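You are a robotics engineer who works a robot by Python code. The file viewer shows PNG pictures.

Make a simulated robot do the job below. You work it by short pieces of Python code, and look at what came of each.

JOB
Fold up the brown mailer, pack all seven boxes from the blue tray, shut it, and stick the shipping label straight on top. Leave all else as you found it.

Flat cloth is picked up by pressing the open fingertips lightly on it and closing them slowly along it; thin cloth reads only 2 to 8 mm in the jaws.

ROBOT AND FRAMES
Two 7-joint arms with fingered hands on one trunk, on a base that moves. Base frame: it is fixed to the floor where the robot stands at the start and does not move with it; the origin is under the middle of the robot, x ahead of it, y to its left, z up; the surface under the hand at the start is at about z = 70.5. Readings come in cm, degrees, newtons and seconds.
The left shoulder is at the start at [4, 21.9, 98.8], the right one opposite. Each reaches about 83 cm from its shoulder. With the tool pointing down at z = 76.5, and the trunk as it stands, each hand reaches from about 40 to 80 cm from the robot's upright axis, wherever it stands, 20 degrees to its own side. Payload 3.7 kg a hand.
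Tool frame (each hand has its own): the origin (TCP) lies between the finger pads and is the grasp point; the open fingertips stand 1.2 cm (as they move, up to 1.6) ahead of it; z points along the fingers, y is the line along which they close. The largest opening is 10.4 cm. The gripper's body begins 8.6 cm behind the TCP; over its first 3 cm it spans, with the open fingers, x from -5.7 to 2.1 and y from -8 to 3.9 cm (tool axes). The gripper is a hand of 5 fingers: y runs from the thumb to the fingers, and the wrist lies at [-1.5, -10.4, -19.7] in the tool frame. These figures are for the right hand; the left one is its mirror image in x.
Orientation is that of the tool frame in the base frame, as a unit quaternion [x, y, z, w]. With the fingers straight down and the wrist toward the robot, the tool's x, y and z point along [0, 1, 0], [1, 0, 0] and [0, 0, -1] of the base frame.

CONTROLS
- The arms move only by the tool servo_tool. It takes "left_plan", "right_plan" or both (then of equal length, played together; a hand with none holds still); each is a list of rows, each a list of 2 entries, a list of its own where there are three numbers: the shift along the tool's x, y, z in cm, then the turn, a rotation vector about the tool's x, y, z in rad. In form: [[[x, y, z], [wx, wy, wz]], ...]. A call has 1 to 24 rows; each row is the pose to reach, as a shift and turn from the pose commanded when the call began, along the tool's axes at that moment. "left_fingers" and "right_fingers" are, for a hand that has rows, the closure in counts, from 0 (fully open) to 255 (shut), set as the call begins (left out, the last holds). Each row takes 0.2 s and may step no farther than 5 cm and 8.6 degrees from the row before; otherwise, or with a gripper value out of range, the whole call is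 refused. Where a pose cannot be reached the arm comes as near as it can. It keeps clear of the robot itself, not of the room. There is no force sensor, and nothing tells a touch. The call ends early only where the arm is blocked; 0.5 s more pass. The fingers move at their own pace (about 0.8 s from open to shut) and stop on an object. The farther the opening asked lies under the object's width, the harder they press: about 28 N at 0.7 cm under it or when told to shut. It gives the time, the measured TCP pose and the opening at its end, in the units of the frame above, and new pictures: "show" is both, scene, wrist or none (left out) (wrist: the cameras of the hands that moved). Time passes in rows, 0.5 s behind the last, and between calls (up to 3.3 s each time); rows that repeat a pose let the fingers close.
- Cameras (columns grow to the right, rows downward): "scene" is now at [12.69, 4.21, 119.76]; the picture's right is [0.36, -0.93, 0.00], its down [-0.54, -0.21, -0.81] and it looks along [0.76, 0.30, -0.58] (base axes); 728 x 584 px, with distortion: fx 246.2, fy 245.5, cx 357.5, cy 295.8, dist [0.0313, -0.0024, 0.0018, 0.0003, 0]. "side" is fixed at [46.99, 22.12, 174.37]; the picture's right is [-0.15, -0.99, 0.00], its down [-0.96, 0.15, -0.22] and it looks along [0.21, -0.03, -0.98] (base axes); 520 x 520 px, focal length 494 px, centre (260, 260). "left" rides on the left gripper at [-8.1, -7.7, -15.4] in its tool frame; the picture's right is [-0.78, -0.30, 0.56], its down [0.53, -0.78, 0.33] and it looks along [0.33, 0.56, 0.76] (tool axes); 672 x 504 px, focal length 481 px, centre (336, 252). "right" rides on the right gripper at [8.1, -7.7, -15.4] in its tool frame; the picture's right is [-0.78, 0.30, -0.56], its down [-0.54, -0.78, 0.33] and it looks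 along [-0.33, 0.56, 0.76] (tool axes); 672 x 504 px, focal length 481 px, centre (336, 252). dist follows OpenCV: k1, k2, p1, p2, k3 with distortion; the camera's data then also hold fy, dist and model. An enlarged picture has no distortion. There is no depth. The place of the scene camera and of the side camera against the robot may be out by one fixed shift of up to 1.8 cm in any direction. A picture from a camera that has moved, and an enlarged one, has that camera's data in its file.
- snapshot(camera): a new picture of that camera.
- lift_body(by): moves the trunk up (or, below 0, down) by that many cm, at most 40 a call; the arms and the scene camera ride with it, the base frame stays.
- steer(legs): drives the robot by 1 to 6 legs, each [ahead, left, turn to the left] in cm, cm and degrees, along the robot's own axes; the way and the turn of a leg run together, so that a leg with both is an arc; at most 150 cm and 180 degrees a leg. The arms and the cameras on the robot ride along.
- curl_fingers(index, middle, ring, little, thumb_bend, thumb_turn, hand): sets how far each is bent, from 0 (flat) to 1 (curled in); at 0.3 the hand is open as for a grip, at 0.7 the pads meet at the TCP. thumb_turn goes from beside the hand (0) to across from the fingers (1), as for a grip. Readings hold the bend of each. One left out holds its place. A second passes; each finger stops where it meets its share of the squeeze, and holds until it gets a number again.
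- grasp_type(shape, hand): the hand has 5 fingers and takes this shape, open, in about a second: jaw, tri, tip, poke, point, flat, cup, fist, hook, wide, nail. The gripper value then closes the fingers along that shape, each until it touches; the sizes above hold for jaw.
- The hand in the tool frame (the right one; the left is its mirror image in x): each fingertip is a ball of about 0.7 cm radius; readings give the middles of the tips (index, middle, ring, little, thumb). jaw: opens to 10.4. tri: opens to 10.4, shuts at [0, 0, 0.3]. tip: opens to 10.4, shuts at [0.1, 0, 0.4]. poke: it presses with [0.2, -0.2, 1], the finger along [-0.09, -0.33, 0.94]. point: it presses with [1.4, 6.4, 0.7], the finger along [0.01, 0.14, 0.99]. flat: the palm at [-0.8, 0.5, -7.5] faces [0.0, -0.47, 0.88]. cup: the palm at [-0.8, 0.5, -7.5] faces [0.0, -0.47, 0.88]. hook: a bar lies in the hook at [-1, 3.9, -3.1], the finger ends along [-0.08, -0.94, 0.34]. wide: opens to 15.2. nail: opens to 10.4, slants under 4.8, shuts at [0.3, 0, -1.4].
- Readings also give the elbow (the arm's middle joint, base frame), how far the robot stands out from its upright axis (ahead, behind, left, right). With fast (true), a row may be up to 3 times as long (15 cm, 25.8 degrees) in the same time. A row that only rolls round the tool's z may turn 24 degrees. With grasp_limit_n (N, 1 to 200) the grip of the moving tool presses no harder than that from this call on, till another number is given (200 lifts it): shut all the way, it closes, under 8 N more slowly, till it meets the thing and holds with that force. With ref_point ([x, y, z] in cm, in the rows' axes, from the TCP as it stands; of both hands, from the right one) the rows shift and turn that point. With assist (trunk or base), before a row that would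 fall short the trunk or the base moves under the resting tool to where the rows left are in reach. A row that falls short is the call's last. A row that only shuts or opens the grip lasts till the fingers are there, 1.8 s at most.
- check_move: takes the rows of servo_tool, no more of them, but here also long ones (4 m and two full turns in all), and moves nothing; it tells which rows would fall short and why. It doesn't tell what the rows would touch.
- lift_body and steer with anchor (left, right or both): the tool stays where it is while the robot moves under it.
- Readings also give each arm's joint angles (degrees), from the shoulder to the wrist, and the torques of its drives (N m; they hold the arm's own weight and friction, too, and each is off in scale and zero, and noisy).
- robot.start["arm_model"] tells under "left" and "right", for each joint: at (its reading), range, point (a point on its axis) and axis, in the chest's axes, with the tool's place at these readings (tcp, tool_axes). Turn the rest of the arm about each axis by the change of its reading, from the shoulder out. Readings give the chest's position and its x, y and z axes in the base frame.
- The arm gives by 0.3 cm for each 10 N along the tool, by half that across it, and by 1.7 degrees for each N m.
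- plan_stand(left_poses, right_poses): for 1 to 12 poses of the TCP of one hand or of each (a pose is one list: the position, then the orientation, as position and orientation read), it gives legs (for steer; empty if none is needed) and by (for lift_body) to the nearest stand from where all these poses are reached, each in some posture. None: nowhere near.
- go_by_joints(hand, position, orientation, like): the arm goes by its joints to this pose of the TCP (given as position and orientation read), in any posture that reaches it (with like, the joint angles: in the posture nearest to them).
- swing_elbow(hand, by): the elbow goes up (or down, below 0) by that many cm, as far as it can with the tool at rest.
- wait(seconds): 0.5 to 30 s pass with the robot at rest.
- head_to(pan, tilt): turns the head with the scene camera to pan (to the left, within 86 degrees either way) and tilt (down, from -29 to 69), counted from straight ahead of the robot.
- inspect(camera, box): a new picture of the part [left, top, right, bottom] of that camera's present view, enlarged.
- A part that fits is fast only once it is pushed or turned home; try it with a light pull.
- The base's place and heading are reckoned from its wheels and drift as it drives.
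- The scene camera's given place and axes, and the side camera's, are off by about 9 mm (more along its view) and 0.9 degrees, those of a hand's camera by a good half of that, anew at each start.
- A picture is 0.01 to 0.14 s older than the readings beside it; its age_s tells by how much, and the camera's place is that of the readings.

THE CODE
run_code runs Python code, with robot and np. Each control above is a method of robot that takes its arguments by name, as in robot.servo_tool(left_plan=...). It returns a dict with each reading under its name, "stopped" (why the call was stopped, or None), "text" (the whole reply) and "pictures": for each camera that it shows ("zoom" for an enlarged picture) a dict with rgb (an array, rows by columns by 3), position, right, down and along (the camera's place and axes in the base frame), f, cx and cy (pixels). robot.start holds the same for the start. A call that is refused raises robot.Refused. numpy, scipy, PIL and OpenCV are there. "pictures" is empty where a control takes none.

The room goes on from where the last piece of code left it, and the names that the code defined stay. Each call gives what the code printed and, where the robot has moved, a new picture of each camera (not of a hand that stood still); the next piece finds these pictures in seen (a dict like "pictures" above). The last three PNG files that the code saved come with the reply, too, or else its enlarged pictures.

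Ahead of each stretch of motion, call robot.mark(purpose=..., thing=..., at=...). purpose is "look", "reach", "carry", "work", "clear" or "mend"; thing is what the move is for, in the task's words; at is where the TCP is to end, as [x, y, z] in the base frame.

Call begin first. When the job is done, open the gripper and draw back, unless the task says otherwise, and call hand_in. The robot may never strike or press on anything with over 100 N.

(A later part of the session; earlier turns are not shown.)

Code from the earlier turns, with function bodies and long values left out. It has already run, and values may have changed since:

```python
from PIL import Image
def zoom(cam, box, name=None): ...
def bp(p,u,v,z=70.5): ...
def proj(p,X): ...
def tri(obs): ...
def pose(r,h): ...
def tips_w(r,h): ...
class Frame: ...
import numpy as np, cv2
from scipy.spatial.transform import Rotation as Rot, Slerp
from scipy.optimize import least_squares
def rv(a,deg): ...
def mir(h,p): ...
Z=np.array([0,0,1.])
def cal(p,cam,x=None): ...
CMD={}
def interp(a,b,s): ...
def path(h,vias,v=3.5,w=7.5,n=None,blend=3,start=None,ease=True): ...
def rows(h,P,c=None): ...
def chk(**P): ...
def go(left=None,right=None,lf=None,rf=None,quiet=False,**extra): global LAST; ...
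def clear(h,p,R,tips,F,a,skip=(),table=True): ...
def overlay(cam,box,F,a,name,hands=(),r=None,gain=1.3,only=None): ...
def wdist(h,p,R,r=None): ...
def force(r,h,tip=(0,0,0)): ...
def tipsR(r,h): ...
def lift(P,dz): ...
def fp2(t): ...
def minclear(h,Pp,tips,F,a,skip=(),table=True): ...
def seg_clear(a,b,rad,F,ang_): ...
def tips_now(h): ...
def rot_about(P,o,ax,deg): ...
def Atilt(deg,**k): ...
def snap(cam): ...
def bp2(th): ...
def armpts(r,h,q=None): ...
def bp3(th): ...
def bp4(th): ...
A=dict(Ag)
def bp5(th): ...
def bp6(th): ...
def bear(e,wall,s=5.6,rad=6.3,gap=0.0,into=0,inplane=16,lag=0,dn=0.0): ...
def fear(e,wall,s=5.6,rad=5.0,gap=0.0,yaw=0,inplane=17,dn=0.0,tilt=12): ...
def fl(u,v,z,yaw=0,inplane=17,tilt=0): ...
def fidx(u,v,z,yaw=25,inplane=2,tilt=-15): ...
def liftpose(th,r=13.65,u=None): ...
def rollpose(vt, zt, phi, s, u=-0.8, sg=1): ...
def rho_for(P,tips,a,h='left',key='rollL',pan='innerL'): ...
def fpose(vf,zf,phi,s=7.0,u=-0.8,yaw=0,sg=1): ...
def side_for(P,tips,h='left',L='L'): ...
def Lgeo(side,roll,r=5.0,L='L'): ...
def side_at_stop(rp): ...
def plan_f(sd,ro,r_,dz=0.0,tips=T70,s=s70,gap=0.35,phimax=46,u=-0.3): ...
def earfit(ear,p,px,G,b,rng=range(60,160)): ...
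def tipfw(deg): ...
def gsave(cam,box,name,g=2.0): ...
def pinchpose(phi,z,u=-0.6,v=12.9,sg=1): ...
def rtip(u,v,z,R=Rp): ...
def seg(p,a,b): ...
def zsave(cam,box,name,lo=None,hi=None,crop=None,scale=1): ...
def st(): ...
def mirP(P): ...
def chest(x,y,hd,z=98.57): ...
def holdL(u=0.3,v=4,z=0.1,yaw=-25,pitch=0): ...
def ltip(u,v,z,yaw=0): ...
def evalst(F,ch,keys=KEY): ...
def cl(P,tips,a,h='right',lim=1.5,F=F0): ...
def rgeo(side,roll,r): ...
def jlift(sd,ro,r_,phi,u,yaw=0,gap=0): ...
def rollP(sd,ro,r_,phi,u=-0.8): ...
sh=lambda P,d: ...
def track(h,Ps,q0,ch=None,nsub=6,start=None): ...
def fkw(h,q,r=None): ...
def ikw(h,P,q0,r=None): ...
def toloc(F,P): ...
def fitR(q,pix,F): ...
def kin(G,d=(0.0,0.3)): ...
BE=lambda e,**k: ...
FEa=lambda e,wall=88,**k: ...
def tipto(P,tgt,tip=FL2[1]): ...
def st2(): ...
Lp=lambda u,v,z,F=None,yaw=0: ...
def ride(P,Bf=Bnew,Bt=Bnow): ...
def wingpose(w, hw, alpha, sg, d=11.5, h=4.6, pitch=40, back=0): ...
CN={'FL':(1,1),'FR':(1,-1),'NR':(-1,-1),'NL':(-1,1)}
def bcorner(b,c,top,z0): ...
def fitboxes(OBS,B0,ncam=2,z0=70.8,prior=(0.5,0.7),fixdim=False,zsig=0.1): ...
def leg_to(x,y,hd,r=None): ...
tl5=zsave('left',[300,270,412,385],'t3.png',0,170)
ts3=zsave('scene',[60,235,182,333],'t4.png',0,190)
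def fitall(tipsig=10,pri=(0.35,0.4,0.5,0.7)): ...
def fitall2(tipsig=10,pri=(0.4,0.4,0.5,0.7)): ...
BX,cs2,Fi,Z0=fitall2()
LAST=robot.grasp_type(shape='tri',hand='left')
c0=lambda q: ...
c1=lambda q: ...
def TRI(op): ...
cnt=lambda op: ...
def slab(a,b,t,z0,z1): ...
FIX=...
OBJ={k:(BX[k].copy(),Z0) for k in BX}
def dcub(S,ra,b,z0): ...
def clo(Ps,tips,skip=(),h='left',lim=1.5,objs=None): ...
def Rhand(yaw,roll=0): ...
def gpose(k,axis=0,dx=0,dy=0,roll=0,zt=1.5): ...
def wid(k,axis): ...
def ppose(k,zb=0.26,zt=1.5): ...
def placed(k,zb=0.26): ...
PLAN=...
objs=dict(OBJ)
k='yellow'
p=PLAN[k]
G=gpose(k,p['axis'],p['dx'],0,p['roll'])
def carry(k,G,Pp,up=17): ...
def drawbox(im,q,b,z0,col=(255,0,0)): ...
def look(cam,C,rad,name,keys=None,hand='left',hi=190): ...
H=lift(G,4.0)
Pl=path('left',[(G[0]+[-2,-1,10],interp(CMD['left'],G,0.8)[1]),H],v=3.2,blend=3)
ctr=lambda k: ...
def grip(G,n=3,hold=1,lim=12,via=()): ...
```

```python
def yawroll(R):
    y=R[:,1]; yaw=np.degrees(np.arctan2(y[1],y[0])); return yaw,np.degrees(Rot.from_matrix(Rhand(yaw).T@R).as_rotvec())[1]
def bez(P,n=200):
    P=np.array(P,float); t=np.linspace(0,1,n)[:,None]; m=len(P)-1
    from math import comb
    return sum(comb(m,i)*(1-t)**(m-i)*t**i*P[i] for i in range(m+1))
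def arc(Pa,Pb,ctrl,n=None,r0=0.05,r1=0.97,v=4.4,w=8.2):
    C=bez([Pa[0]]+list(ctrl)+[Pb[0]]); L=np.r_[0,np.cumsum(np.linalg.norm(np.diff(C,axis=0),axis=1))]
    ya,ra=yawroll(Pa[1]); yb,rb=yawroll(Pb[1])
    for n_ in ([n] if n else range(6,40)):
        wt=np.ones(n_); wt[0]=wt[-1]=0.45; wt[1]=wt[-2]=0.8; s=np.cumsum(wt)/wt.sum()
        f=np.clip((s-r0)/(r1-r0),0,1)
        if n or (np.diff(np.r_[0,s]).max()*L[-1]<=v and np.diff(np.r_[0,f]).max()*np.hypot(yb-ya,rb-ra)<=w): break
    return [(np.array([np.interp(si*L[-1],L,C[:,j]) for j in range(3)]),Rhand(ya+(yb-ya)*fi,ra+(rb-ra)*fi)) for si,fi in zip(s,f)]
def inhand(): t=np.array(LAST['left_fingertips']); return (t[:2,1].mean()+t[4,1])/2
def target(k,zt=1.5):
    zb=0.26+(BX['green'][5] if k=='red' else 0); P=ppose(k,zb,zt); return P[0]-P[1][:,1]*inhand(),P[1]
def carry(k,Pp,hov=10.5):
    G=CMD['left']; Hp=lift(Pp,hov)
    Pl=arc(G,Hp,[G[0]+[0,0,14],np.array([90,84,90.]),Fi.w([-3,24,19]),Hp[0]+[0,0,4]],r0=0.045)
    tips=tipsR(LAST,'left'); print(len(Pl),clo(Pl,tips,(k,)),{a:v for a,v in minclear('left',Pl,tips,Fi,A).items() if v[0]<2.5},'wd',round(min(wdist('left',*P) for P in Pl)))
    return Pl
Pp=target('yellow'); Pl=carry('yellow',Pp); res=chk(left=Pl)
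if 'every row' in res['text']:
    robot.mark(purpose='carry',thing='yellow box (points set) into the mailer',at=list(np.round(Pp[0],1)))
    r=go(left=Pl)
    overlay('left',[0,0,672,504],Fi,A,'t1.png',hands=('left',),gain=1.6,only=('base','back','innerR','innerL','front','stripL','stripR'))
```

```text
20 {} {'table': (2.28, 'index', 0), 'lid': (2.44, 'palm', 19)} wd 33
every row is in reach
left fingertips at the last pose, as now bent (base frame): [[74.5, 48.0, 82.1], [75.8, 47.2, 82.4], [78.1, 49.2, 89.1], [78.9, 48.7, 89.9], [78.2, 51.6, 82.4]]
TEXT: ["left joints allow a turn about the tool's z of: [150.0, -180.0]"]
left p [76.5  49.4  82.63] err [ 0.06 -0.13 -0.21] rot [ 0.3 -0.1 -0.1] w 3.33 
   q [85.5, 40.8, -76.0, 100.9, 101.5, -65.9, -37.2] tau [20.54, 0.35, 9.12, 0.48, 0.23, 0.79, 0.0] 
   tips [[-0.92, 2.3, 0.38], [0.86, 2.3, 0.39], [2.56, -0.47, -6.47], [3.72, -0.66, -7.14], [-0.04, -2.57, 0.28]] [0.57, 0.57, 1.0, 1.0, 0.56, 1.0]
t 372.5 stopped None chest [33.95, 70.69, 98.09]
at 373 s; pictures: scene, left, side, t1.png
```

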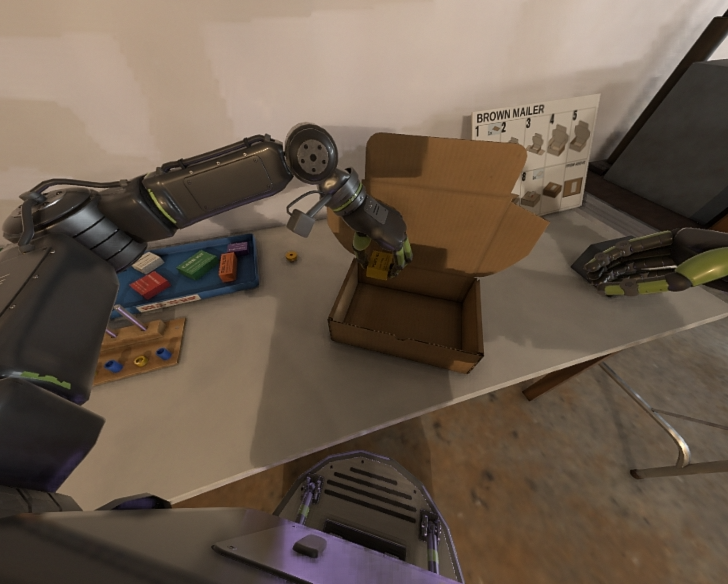

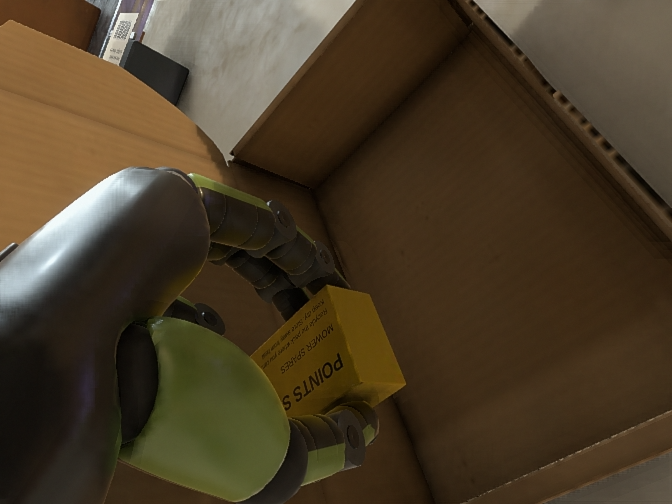

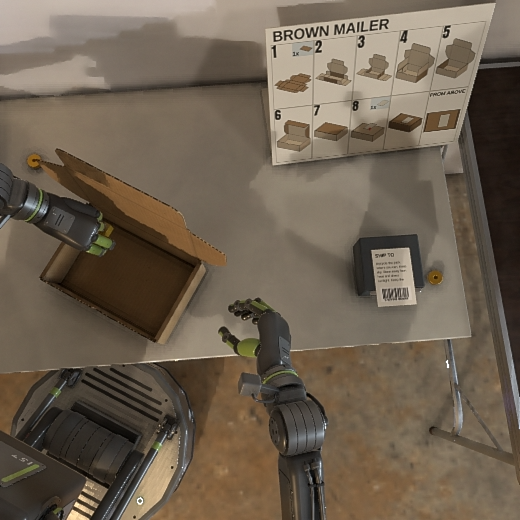

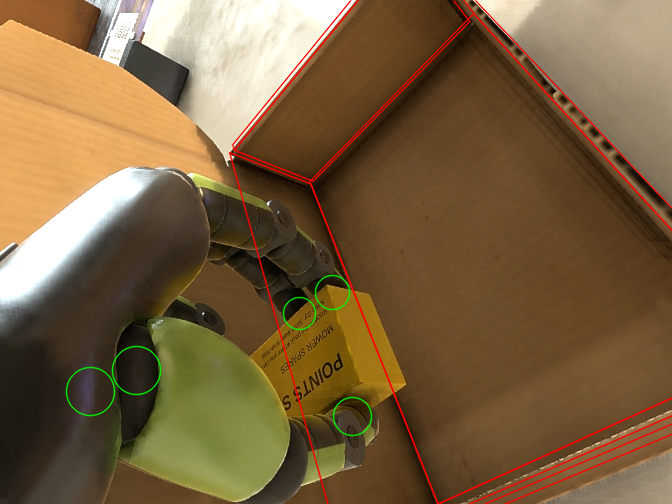

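```python
o=Fi.w([0,0.35,0]); Fi=Frame(o[0],o[1],Fi.th)
def setdown(k,zt=1.5,rise=8.0,name='t1.png'):
    Pp=target(k,zt); w=wid(k,PLAN[k]['axis']); asym=abs(inhand())
    r=go(left=path('left',[lift(Pp,5),Pp],v=3.0,blend=0.3),quiet=True); print('down err',(pose(r,'left')[0]-Pp[0]).round(2),'F',force(r,'left')[0].round(1))
    robot.mark(purpose='clear',thing=k+' box',at=list(np.round(lift(Pp,rise)[0],1)))
    r=go(left=[Pp,lift(Pp,0.6),lift(Pp,2.6),lift(Pp,5.5),lift(Pp,rise)],lf=cnt(w+0.55+2*asym),grasp_limit_n=200,quiet=True); print('open',r['left_gripper_width'],'t',r['time'])
    OBJ[k]=placed(k,0.26+(BX['green'][5] if k=='red' else 0))
    im=look('side',Fi.w([0,0,3]),13,name,keys=[k],hand=None,hi=150)
setdown('yellow')
qL=look('left',ctr('yellow')+[0,0,0],8,'t2.png',keys=['yellow'])
```

```text
TEXT: ["left joints allow a turn about the tool's z of: [150.0, -180.0]"]
down err [ 0.09  0.07 -0.01] F [-1.5 -0.5 -0. ]
TEXT: ["left joints allow a turn about the tool's z of: [150.0, -180.0]"]
open 4.72 t 376.2
at 376 s; pictures: scene, left, side, t1.png, t2.png
```

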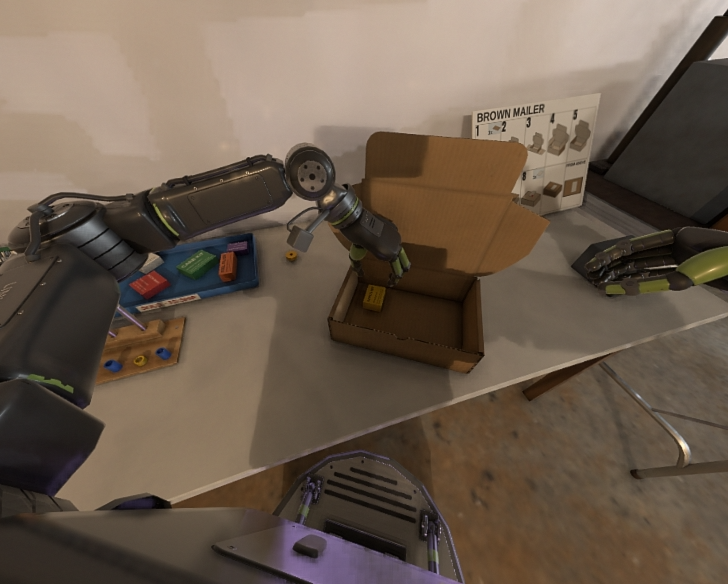

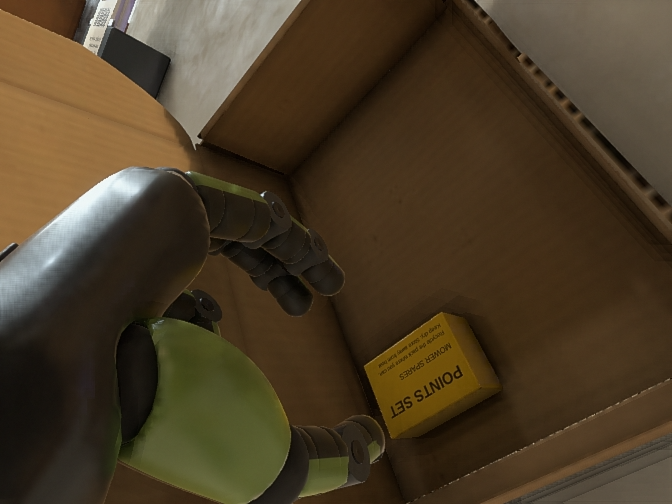

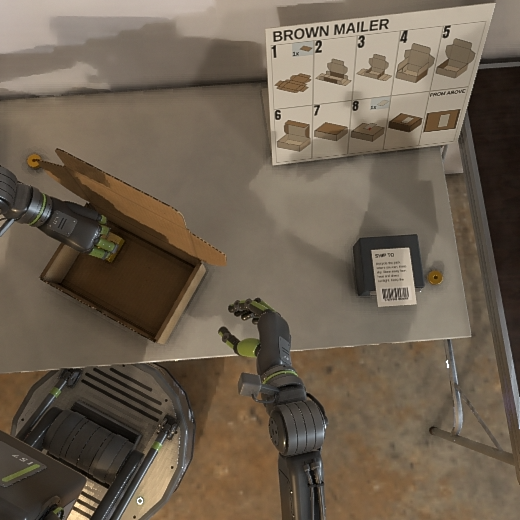

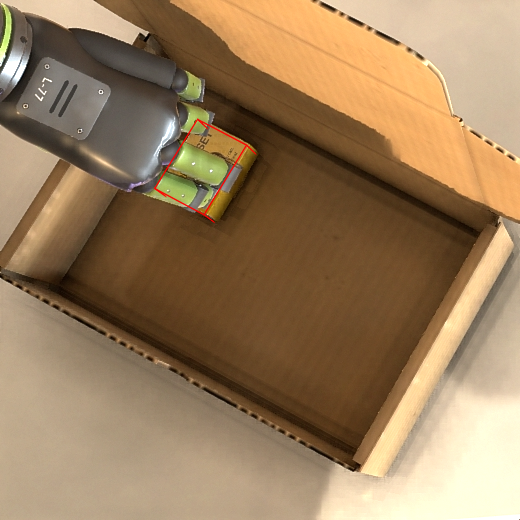

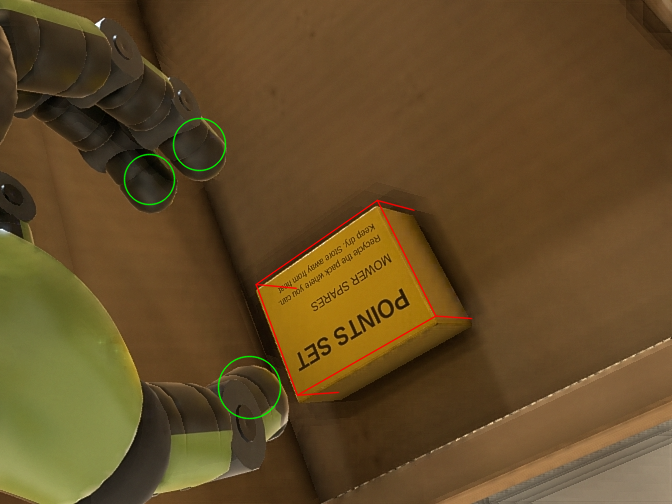

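```python
def fetch(k,H,op,skipchk=False):
    G=CMD['left']; Pl=arc(G,H,[G[0]+[0,0,8],Fi.w([-4,26,19]),np.array([90,84,90.]),H[0]+[-2,-2,9]],r0=0.05,r1=0.95)
    print(len(Pl),clo(Pl,TRI(op)),{a:v for a,v in minclear('left',Pl,TRI(op),Fi,A).items() if v[0]<2},'wd',round(min(wdist('left',*P) for P in Pl)))
    res=robot.check_move(left_plan=rows(CMD['left'],Pl)) if False else chk(left=Pl)
    if 'every row' in res['text']:
        robot.mark(purpose='reach',thing=k+' box in the blue tray',at=list(np.round(H[0]-[0,0,4],1)))
        return go(left=Pl,lf=cnt(op),quiet=True)
op=5.5; w=BX['teal'][3]
def tealP(back,z): 
    G=gpose('teal',0,0.5,-(op-w)/2+0.05-back,14); return np.array([G[0][0],G[0][1],z]),G[1]
for back,z in [(-0.1,74.22),(0.9,74.2),(1.7,73.8),(2.4,73.0),(2.8,72.36)]:
    P=tealP(back,z); S=P[0]+mir('left',TRI(op))@P[1].T; print(back,S[[0,1,4]].round(2).tolist(),clo([P],TRI(op),('teal',)),round(wdist('left',*P)))
H=tealP(-0.1,76.6)
r=fetch('teal',H,op)
qL=look('left',ctr('teal')+[0,-1,1],5,'t1.png',keys=['teal','white']); qS=look('scene',ctr('teal')+[0,0,1],6,'t2.png',keys=['teal','white'])
```

```text
-0.1 [[114.45, 105.71, 73.65], [114.22, 107.5, 74.05], [107.5, 105.72, 73.98]] {'farrim': (0.23, 'index', 0)} 54
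0.9 [[113.46, 105.58, 73.63], [113.23, 107.37, 74.03], [106.5, 105.59, 73.96]] {'farrim': (-0.02, 'index', 0)} 53
1.7 [[112.67, 105.48, 73.23], [112.44, 107.27, 73.63], [105.71, 105.49, 73.56]] {'farrim': (0.1, 'index', 0)} 52
2.4 [[111.98, 105.39, 72.43], [111.75, 107.18, 72.83], [105.02, 105.4, 72.76]] {'farrim': (0.31, 'index', 0)} 51
2.8 [[111.58, 105.34, 71.79], [111.35, 107.13, 72.19], [104.62, 105.35, 72.12]] {'farrim': (0.32, 'index', 0)} 51
20 {} {} wd 34
every row is in reach
left fingertips at the last pose, as now bent (base frame): [[114.2, 105.7, 76.1], [114.0, 107.4, 76.5], [110.2, 107.0, 82.7], [109.9, 107.9, 83.5], [107.8, 105.8, 76.4]]
TEXT: ["left joints allow a turn about the tool's z of: [50.0, -80.0]"]
at 381 s; pictures: scene, left, side, t1.png, t2.png
```

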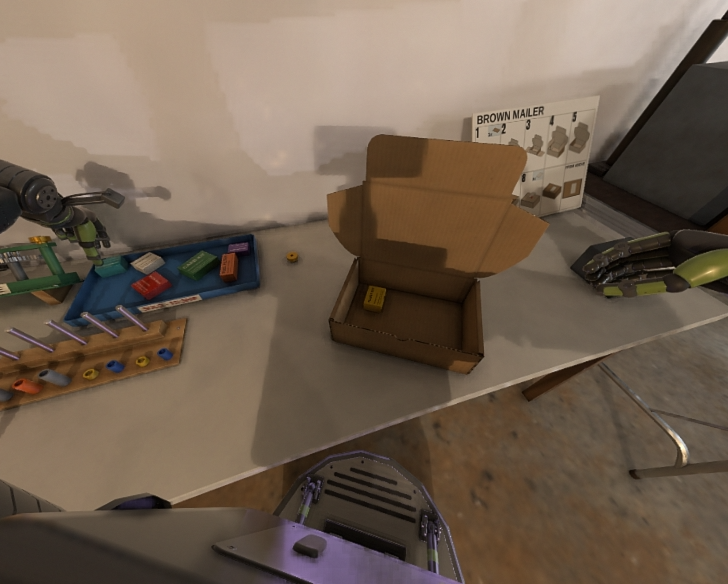

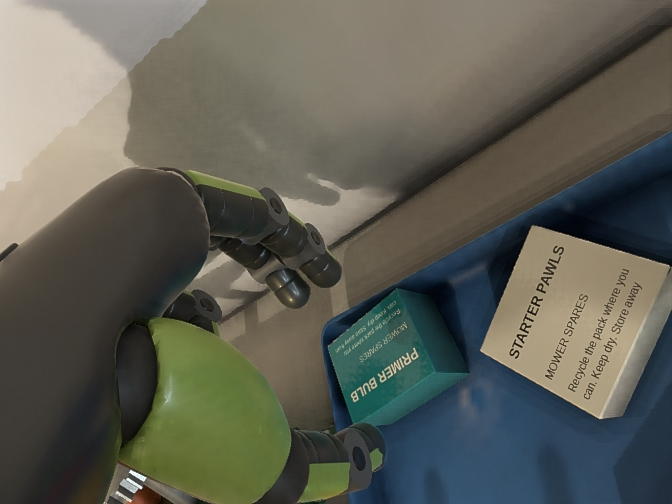

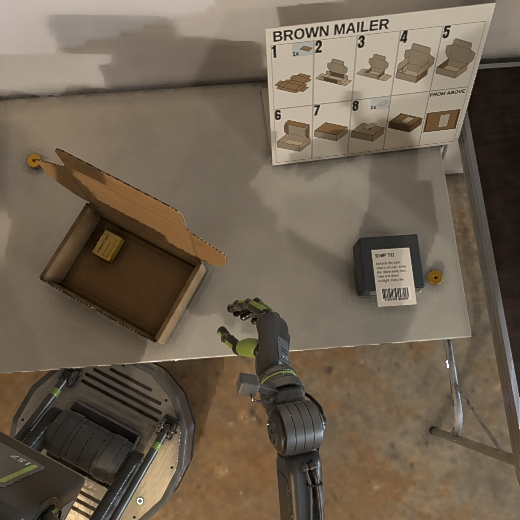

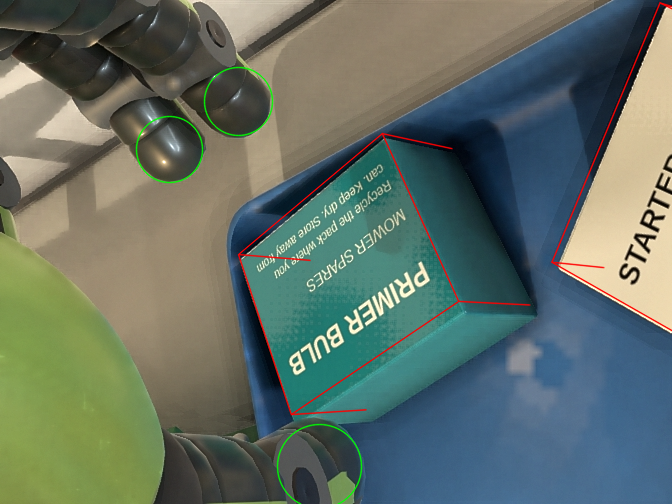

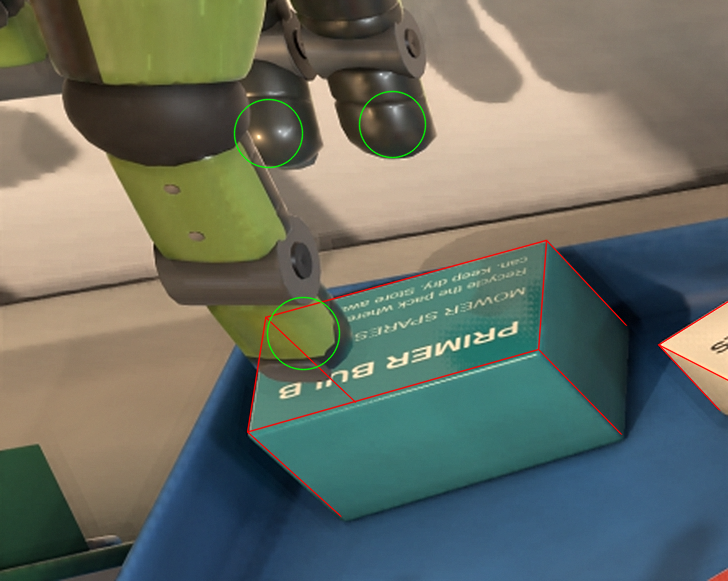

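```python
for z in (72.4,72.7,73.0):
    print(z,'now',[bp(qL,*px,z)[:2].round(2).tolist() for px in [(262,192),(430,100),(600,5)]],'before',[bp(c1(tl5),*px,z)[:2].round(2).tolist() for px in [(245,190),(480,45)]],'scene',[bp(qS,*px,z)[:2].round(2).tolist() for px in [(600,238),(720,212)]])
print(tri([(qL,236,213),(c1(tl5),207,222),(c0(ts3),212,152)]))
print('teal FR top',tri([(qL,386,137),(qS,548,241),(c1(tl5),374,110)]),'NR bottom',tri([(qL,537,314),(qS,624,438),(c1(tl5),490,274)]))
```

```text
72.4 now [[114.6, 108.94], [114.23, 103.58], [113.98, 99.43]] before [[114.83, 108.86], [114.4, 101.89]] scene [[114.71, 104.1], [114.73, 101.82]]
72.7 now [[114.44, 108.66], [114.08, 103.4], [113.83, 99.32]] before [[114.49, 108.68], [114.07, 101.77]] scene [[114.23, 103.84], [114.25, 101.58]]
73.0 now [[114.27, 108.38], [113.92, 103.21], [113.67, 99.21]] before [[114.16, 108.49], [113.74, 101.65]] scene [[113.75, 103.58], [113.77, 101.33]]
(array([114.6 , 110.25,  72.33]), array([0.14, 0.16, 0.26]))
teal FR top (array([113.67, 104.44,  73.22]), array([0.06, 0.05, 0.09])) NR bottom (array([109.71, 103.91,  70.83]), array([0.05, 0.05, 0.1 ]))
at 381 s; pictures: none, as the robot has not moved
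```

```python
robot.mark(purpose='reach',thing='teal box: draw it out of the tray corner to get the fingers round it',at=list(np.round(tealP(2.8,72.36)[0],1)))
r=go(left=[tealP(-0.1,75.2),tealP(-0.1,74.3),tealP(0.1,74.17),tealP(0.8,74.15),tealP(1.6,73.95)]); print(force(r,'left')[0],tips_w(r,'left')[[0,1,4]].round(2))
qL=look('left',ctr('teal')+[-1,-1,0],5,'t1.png',keys=['teal','white']); qS=look('scene',ctr('teal')+[0,0,1],6,'t2.png',keys=['teal','white'])
```

```text
TEXT: ["left joints allow a turn about the tool's z of: [60.0, -90.0]"]
left p [109.36 105.88  74.17] err [ 0.12 -0.    0.22] rot [ 0.2 -0.1  0.3] w 5.63 
   q [72.0, 85.3, -79.5, 71.5, 57.8, -57.6, 35.7] tau [8.98, 5.41, 6.55, 0.72, -0.04, -0.05, 0.02] 
   tips [[-0.9, 3.64, 0.41], [0.95, 3.49, 0.37], [2.54, -0.67, -5.63], [3.6, -0.87, -6.23], [-0.04, -3.51, 0.37]] [0.47, 0.49, 0.95, 0.96, 0.48, 1.0]
t 382.7 stopped None chest [33.94, 70.9, 98.45]
[3.22 0.89 0.92] [[113.07 105.59  73.56]
 [112.69 107.34  74.05]
 [105.87 105.47  73.79]]
at 383 s; pictures: scene, left, side, t1.png, t2.png
```

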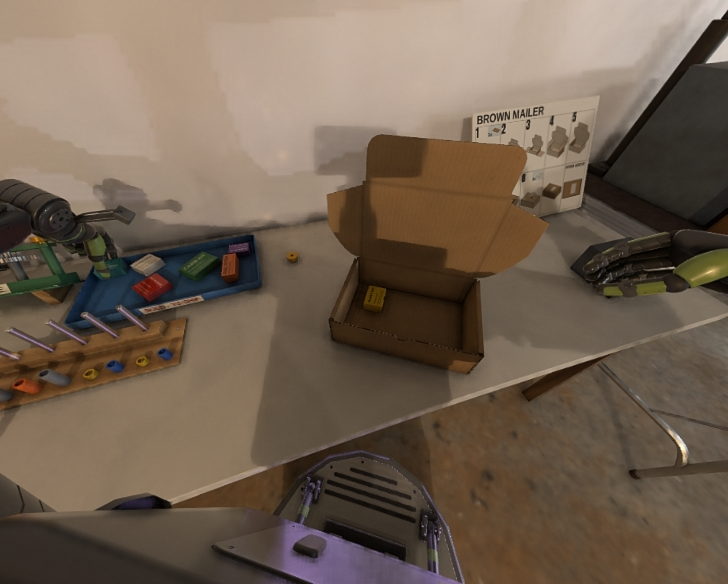

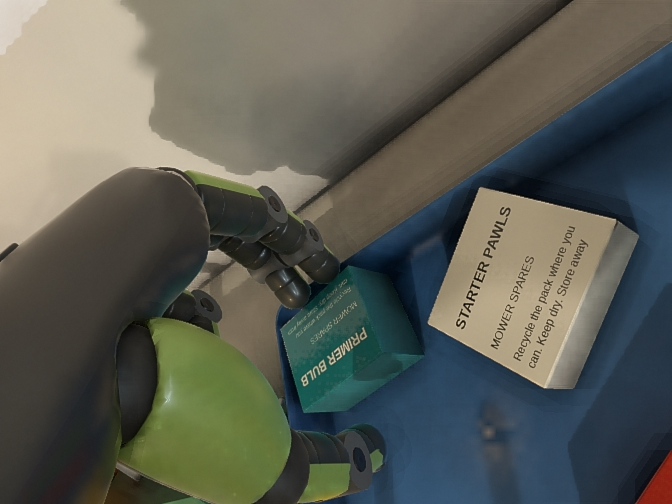

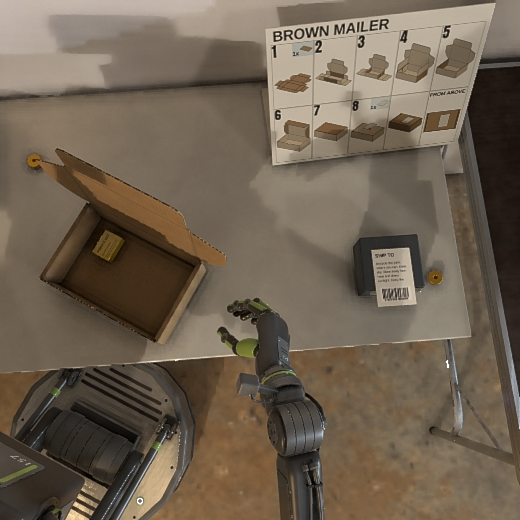

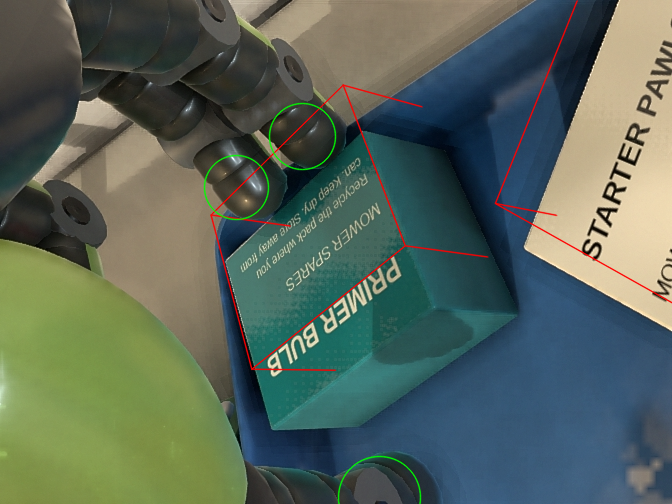

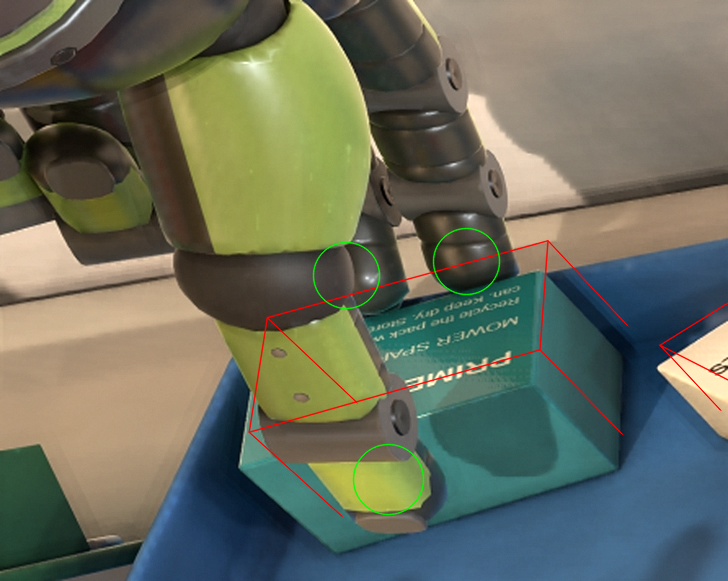

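```python
for n,px,z,k,c in [('white FL',(525,248),Z0+BX['white'][5],'white','FL'),('teal FR',(363,131),73.22,'teal','FR'),('teal FL',(226,262),73.22,'teal','FL'),('teal NL',(272,429),73.22,'teal','NL'),('teal NRb',(518,312),70.8,'teal','NR')]:
    P=bp(qL,*px,z); print(n,P.round(2),(P-bcorner(OBJ[k][0],c,1,Z0))[:2].round(2))
print('rim',[bp(qL,*px,72.85)[:2].round(2).tolist() for px in [(360,117),(535,3)]])
qT=zsave('scene',[140,220,282,330],'t1.png',0,190)
im=np.array(Image.open('t1.png'))
for k in ['green','orange','purple','red','white']: drawbox(im,qT,*OBJ[k])
Image.fromarray(im).save('t1.png')
```

```text
white FL [108.99 101.84  72.67] [-1.01 -0.3 ]
teal FR [112.53 104.23  73.22] [-1.23 -0.22]
teal FL [111.82 109.14  73.22] [-1.31 -0.27]
teal NL [107.93 108.59  73.22] [-1.36 -0.32]
teal NRb [108.63 103.65  70.8 ] [-1.29 -0.3 ]
rim [[113.1, 104.53], [112.85, 99.9]]
at 383 s; pictures: t1.png
```

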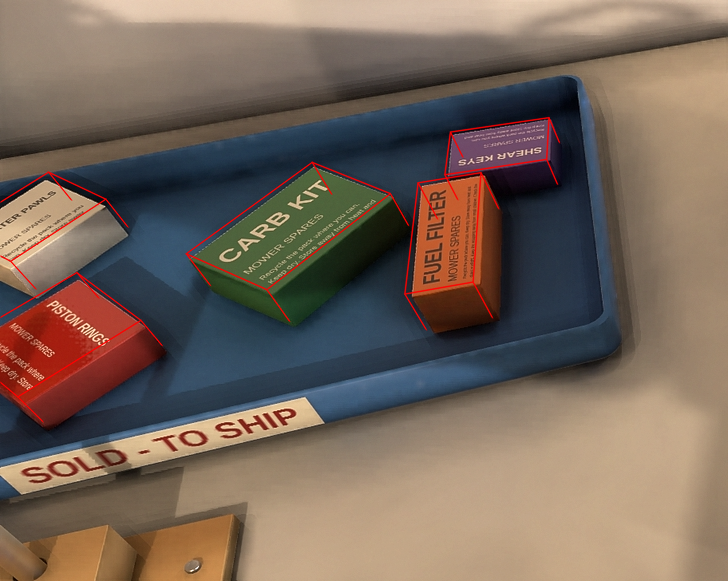

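```python
robot.mark(purpose='mend',thing='teal box: rake it out of the corner, clear of the rim',at=list(np.round(tealP(4.1,72.4)[0],1)))
r=go(left=[tealP(1.45,74.3),tealP(2.1,74.28),tealP(2.7,74.2),tealP(3.2,73.85)]); print(force(r,'left')[0],tips_w(r,'left')[[0,1,4]].round(2))
OBJ['teal'][0][:2]+=[-1.3,-0.27]; OBJ['white'][0][:2]+=[-1.0,-0.3]
qL=look('left',ctr('teal')+[-1,-1,0],5,'t1.png',keys=['teal','white']); qS=look('scene',ctr('teal')+[0,0,1],6,'t2.png',keys=['teal','white'])
```

```text
TEXT: ["left joints allow a turn about the tool's z of: [70.0, -100.0]"]
left p [107.75 105.72  74.11] err [0.1  0.04 0.26] rot [ 0.2 -0.4  0.3] w 5.53 
   q [71.0, 88.4, -79.7, 77.1, 56.9, -58.1, 39.0] tau [7.98, 5.86, 6.3, 0.31, -0.08, -0.05, 0.01] 
   tips [[-0.91, 3.46, 0.3], [0.95, 3.49, 0.37], [2.54, -0.67, -5.63], [3.6, -0.87, -6.23], [-0.04, -3.51, 0.37]] [0.49, 0.49, 0.95, 0.96, 0.48, 1.0]
t 384.0 stopped None chest [33.92, 70.89, 98.45]
[2.33 0.25 2.29] [[111.29 105.38  73.62]
 [111.08 107.19  74.01]
 [104.27 105.31  73.71]]
at 384 s; pictures: scene, left, side, t1.png, t2.png
```

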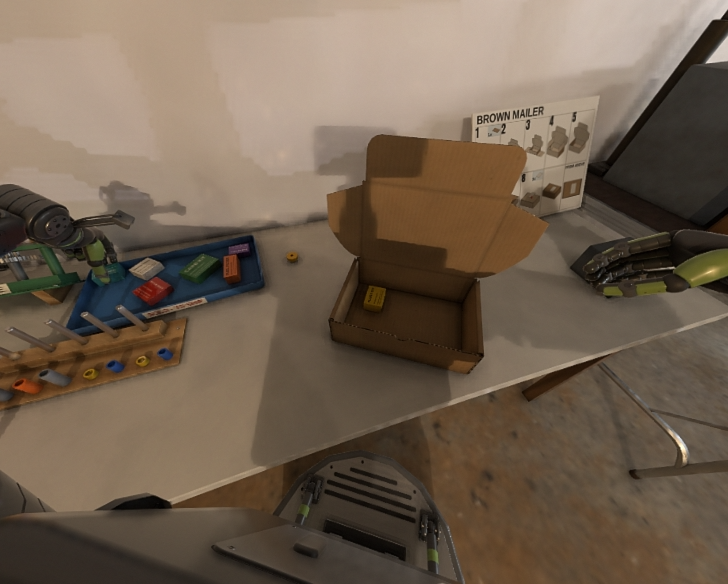

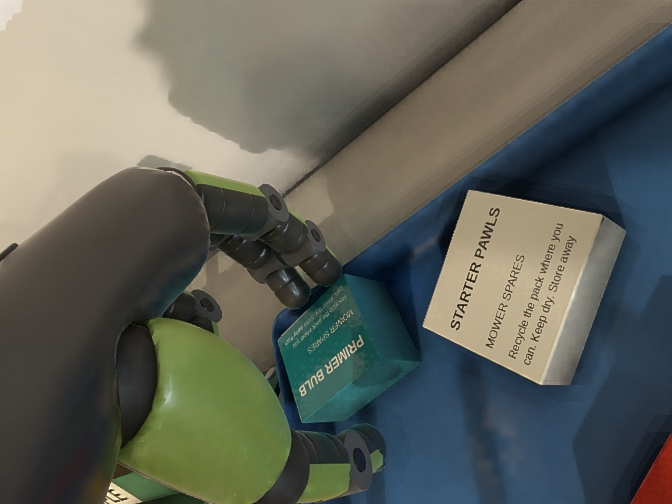

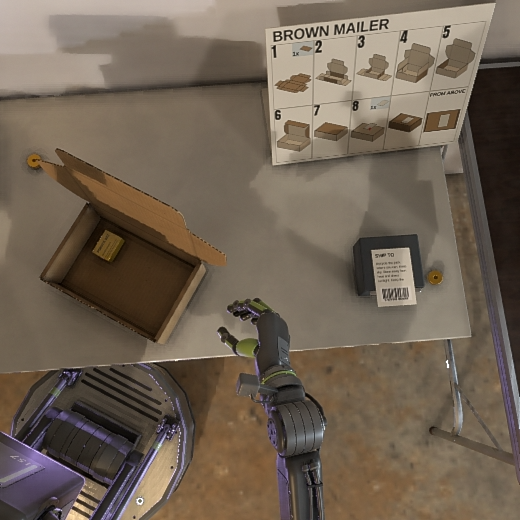

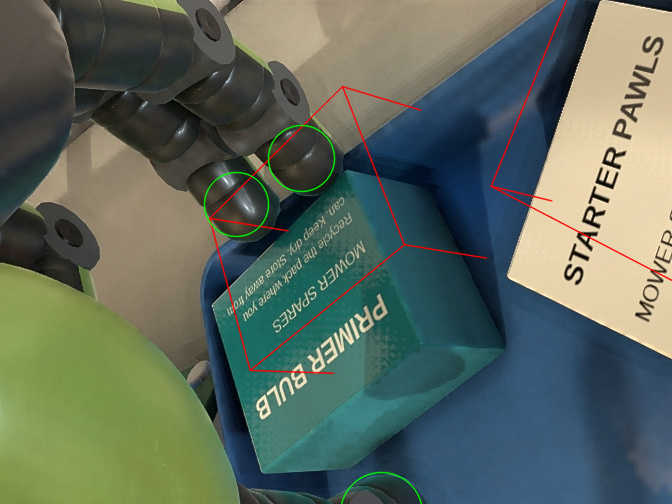

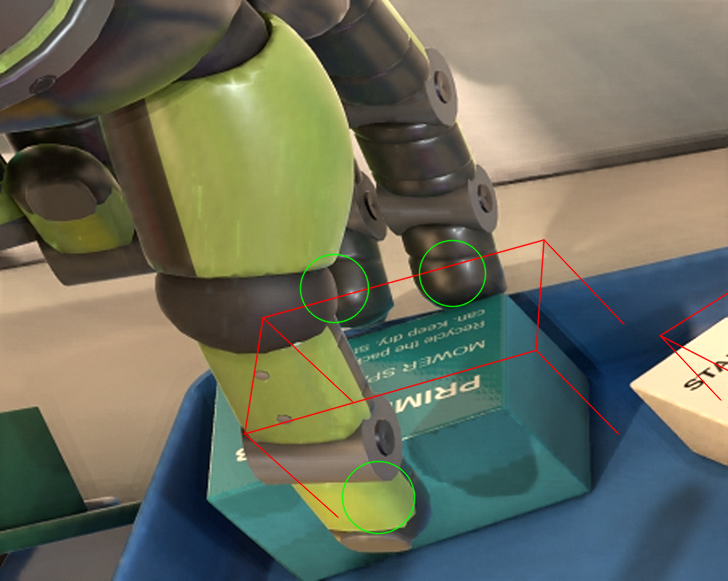

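```python
def refit(k,obs,z0=None):
    b0,z=OBJ[k]; z=z if z0 is None else z0
    def f(x):
        b=np.r_[x,b0[3:]]; r=[]
        for q,T,Bo in obs:
            for top,D in((1,T),(0,Bo)):
                for c,px in D.items(): P=bcorner(b,c,top,z); r+=list((proj(q,P)[0]-px)*((P-q['position'])@q['along'])/q['f'])
        return r
    s=least_squares(f,b0[:3],loss='soft_l1',f_scale=0.1); print(k,s.x.round(2),'moved',(s.x-b0[:3]).round(2),'res',np.abs(s.fun).max().round(2)); OBJ[k]=(np.r_[s.x,b0[3:]],z)
refit('teal',[(qL,dict(FR=(347,170),FL=(212,307),NL=(262,472)),dict(NR=(505,350))),(qS,dict(FR=(510,294),NR=(503,408),NL=(207,498)),dict(NR=(592,490)))])
print([bcorner(OBJ['teal'][0],c,1,Z0).round(2).tolist() for c in CN])
print('rim far',[bp(qL,*px,72.85)[:2].round(2).tolist() for px in [(345,160),(548,5),(225,238)]],'left',[bp(qL,*px,72.85)[:2].round(2).tolist() for px in [(201,300),(218,460)]])
print('white FL',bp(qL,508,277,Z0+BX['white'][5]).round(2),'was originally',bcorner(BX['white'],'FL',1,Z0).round(2))
qT=zsave('scene',[55,220,285,350],'t1.png',0,190); print(qT['rgb'].shape)
im=np.array(Image.open('t1.png'))
for k in ['green','orange','purple','red']: drawbox(im,qT,*OBJ[k])
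for k in ['farrim','leftrim','nearrim','rightrim']: drawbox(im,qT,*FIX[k],col=(255,255,0))
Image.fromarray(im).save('t1.png')
```

```text
teal [108.32 106.7    9.93] moved [-1.9   0.29  2.61] res 0.1
[[109.8, 109.49, 73.22], [110.66, 104.57, 73.22], [106.85, 103.9, 73.22], [105.99, 108.82, 73.22]]
rim far [[111.17, 104.92], [111.32, 99.42], [111.35, 109.13]] left [[110.32, 110.38], [106.68, 110.66]]
white FL [107.32 102.09  72.67] was originally [109.99 102.14  72.67]
(581, 728, 3)
at 384 s; pictures: t1.png
```

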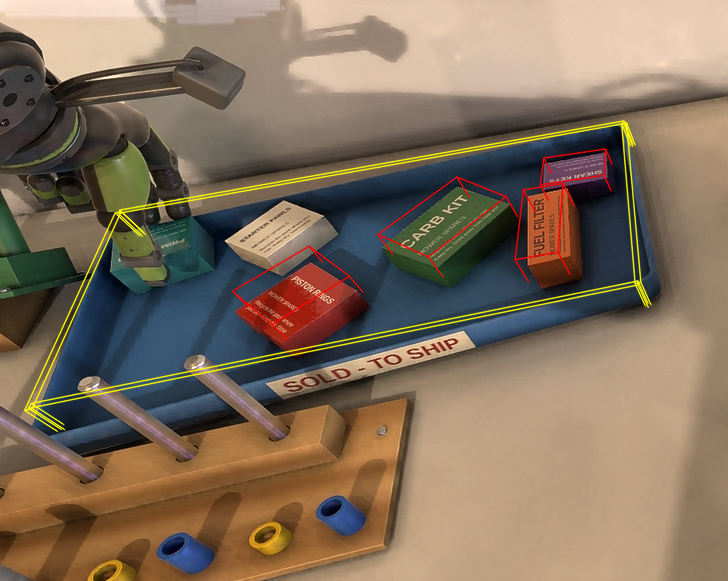

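```python
def tray_move(piv,ang,d=(0,0)):
    Rr=rv(Z,ang); f=lambda b: np.r_[(Rr@np.r_[b[:2]-piv,0])[:2]+piv+d,b[2]+ang,b[3:]]
    for k in ['farrim','leftrim','nearrim','rightrim']: FIX[k]=(f(FIX0[k][0]),FIX0[k][1])
    for k in ['white','green','orange','purple','red']: OBJ[k]=(f(BX[k]),Z0)
FIX0=dict(FIX); tray_move(np.array([108.,68.]),4.35,(0,0))
print(bcorner(OBJ['white'][0],'FL',1,Z0))
im=np.clip(qT['rgb']*1.35,0,255).astype(np.uint8)
for k in ['white','green','orange','purple','red']: drawbox(im,qT,*OBJ[k])
for k in ['farrim','leftrim','nearrim','rightrim']: drawbox(im,qT,*FIX[k],col=(255,255,0))
Image.fromarray(im).save('t1.png')
b=OBJ['teal'][0]; ex=rv(Z,b[2])[:,0]; ey=rv(Z,b[2])[:,1]; op=4.7
Re=Rhand(b[2])@rv([1,0,0],-18.5)@rv([0,1,0],2.5); print('y axis',Re[:,1].round(2),'z',Re[:,2].round(2))
Tl=mir('left',TRI(op)); fc=np.array([b[0],b[1],73.72])+ex*(b[3]/2+0.7)-ey*0.6
E=(fc-Re@Tl[:2].mean(0),Re); S=E[0]+Tl@Re.T; print(S[[0,1,4]].round(2),clo([E],TRI(op)),round(wdist('left',*E)))
Pe=path('left',[lift(interp(CMD['left'],E,0.35),0.8),lift(interp(CMD['left'],E,0.9),0.5),E],v=1,w=6,blend=0.3); print(len(Pe),clo(Pe,TRI(5.0)),[ (P[0]+Tl[0]@P[1].T).round(2).tolist() for P in Pe])
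```

```text
[107.4  102.19  72.67]
y axis [0.93 0.16 0.32] z [ 0.3   0.1  -0.95]
[[111.19 105.65  73.71]
 [110.86 107.47  73.73]
 [105.28 105.57  71.9 ]] {'farrim': (0.08, 'middle', 0), 'stand': (0.89, 'palm', 0), 'teal': (0.16, 'index', 0)} 47
6 {'farrim': (-0.06, 'index', 0), 'teal': (-0.11, 'index', 0), 'stand': (0.89, 'palm', 5)} [[110.85, 105.27, 73.58], [110.95, 105.34, 74.1], [111.05, 105.43, 74.21], [111.12, 105.53, 74.18], [111.17, 105.61, 74.02], [111.19, 105.65, 73.71]]
at 384 s; pictures: t1.png
```

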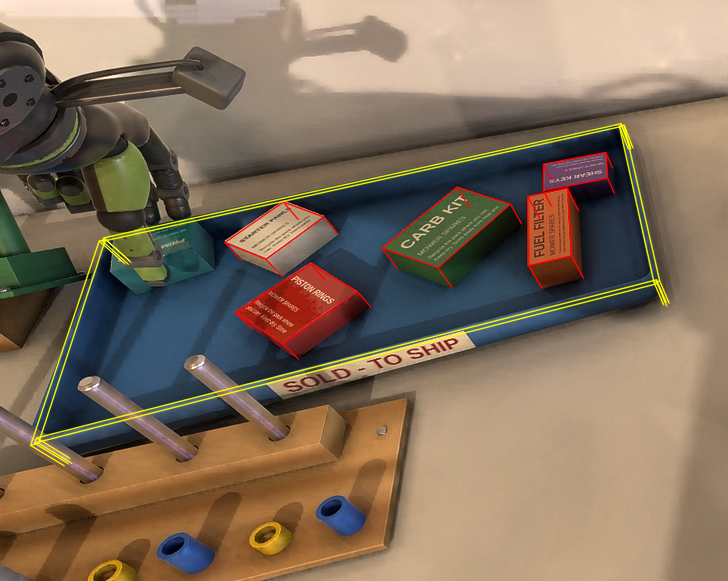

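```python
op=5.5; Re=Rhand(b[2])@rv([1,0,0],-17)@rv([0,1,0],2.5); Tl=mir('left',TRI(op)); fc=np.array([b[0],b[1],73.72])+ex*(b[3]/2+0.72)-ey*0.6
E=(fc-Re@Tl[:2].mean(0),Re); print((E[0]+Tl@Re.T)[[0,1,4]].round(2))
U1=lift(CMD['left'],1.0)
Pe=[U1]+path('left',[lift(interp(U1,E,0.9),0.55)],start=U1,w=7,v=1)+[lift(E,0.15),E]; print(len(Pe),clo(Pe,TRI(op)))
robot.mark(purpose='mend',thing='teal box: pinch it by its top edge and shift it out of the tray corner',at=list(np.round(E[0],1)))
r=go(left=Pe,quiet=True); print(tips_w(r,'left')[[0,1,4]].round(2),force(r,'left')[0])
r=go(left=[E],lf=255,grasp_limit_n=10); print(tips_w(r,'left')[[0,1,4]].round(2),force(r,'left')[0])
qL=look('left',ctr('teal')+[-1,-1,0],5,'t1.png',keys=['teal','white']); qS=look('scene',ctr('teal')+[0,0,1],6,'t2.png',keys=['teal','white'])
```

```text
[[111.2  105.65  73.71]
 [110.88 107.47  73.73]
 [104.5  105.44  71.82]]
8 {'farrim': (0.08, 'middle', 7), 'teal': (0.17, 'index', 7), 'stand': (0.91, 'palm', 6)}
TEXT: ["left joints allow a turn about the tool's z of: [10.0, -130.0]"]
[[111.14 105.75  73.67]
 [110.88 107.49  73.82]
 [104.38 105.32  71.86]] [-0.65 -0.21  0.83]
TEXT: ["left joints allow a turn about the tool's z of: [10.0, -130.0]"]
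left p [107.68 105.94  73.07] err [-0.   -0.04 -0.  ] rot [0.3 0.1 0.2] w 3.79 
   q [70.8, 97.7, -90.8, 88.3, 37.4, -36.8, 71.0] tau [6.74, 5.6, 8.5, -0.94, -0.4, 0.17, -0.01] 
   tips [[-0.82, 2.62, 0.4], [0.95, 2.54, 0.49], [2.56, -0.67, -6.07], [3.58, -0.69, -6.72], [0.02, -2.63, 0.28]] [0.55, 0.56, 0.99, 1.0, 0.56, 1.0]
t 388.4 stopped None chest [33.98, 70.9, 97.96]
[[110.41 105.61  73.41]
 [110.03 107.34  73.39]
 [105.28 105.55  72.04]] [ 1.01 -0.   -0.83]
at 388 s; pictures: scene, left, side, t1.png, t2.png
```

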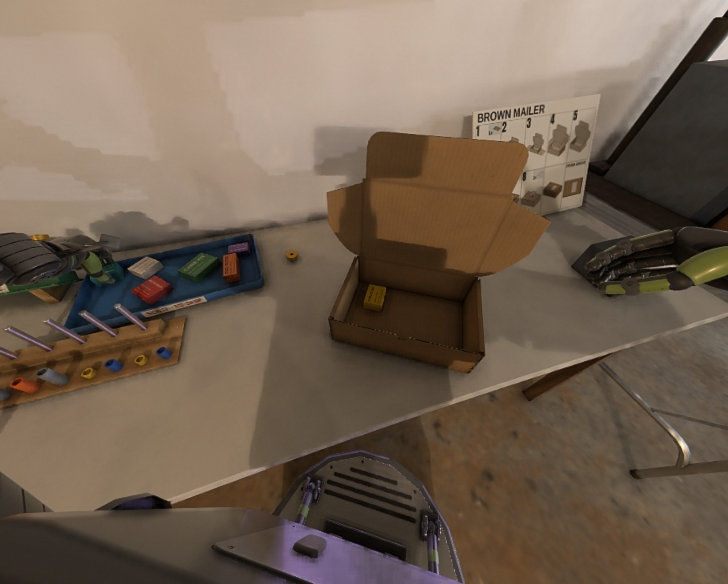

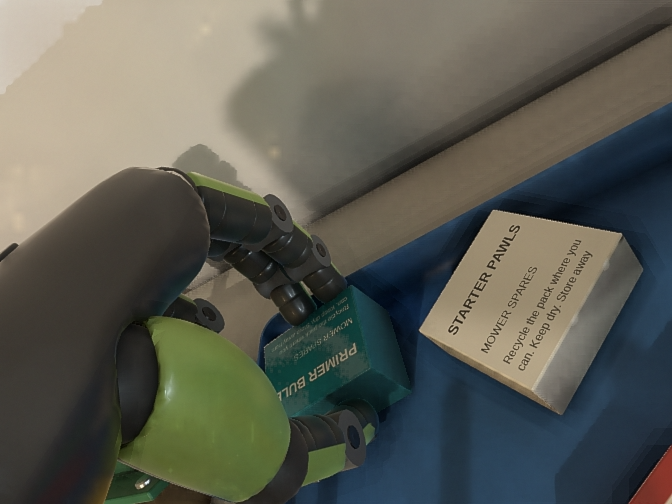

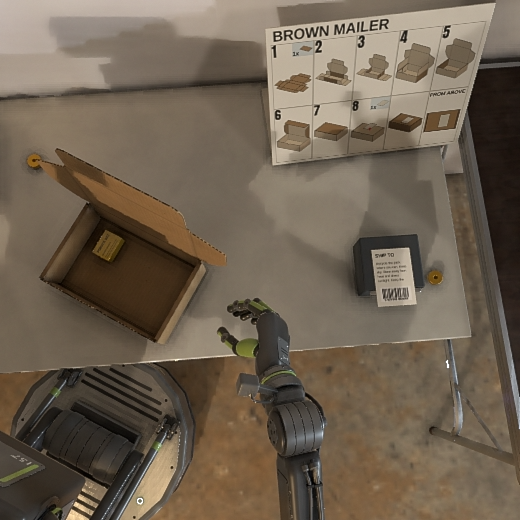

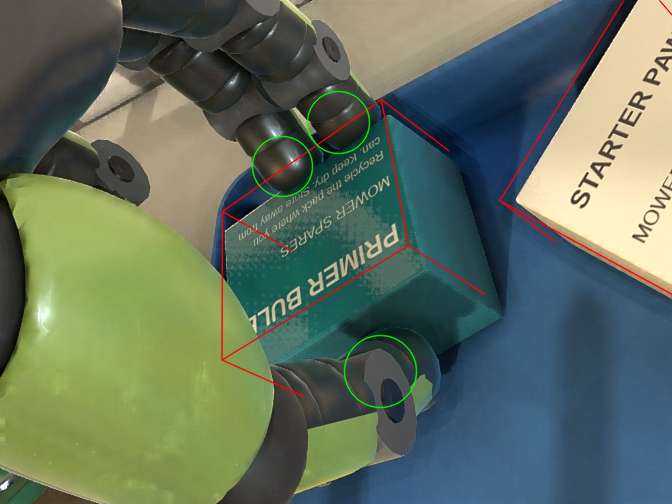

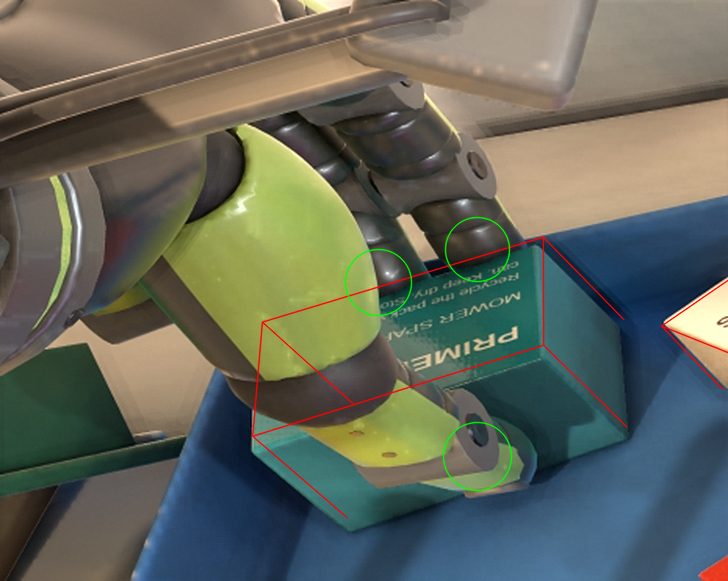

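```python
E2=(E[0]+[-2.5,-1.0,2.2],E[1])
robot.mark(purpose='carry',thing='teal box (primer bulb) into the mailer',at=list(np.round(ppose('teal')[0],1)))
ref=zsave('left',[240,260,440,440],'t0.png',0,150)
r=go(left=[lift(E,0.6),(E[0]+[-0.8,-0.3,1.6],E[1]),E2],quiet=True); print(r['left_gripper_width'],r['left_fingertips'])
a1=zsave('left',[240,260,440,440],'t1.png',0,150)
```

```text
TEXT: ["left joints allow a turn about the tool's z of: [20.0, -160.0]"]
3.71 [[-0.82, 2.62, 0.4], [0.91, 2.49, 0.38], [2.49, -0.37, -6.57], [3.67, -0.58, -7.13], [0.02, -2.63, 0.28]]
at 389 s; pictures: scene, left, side, t0.png, t1.png
```

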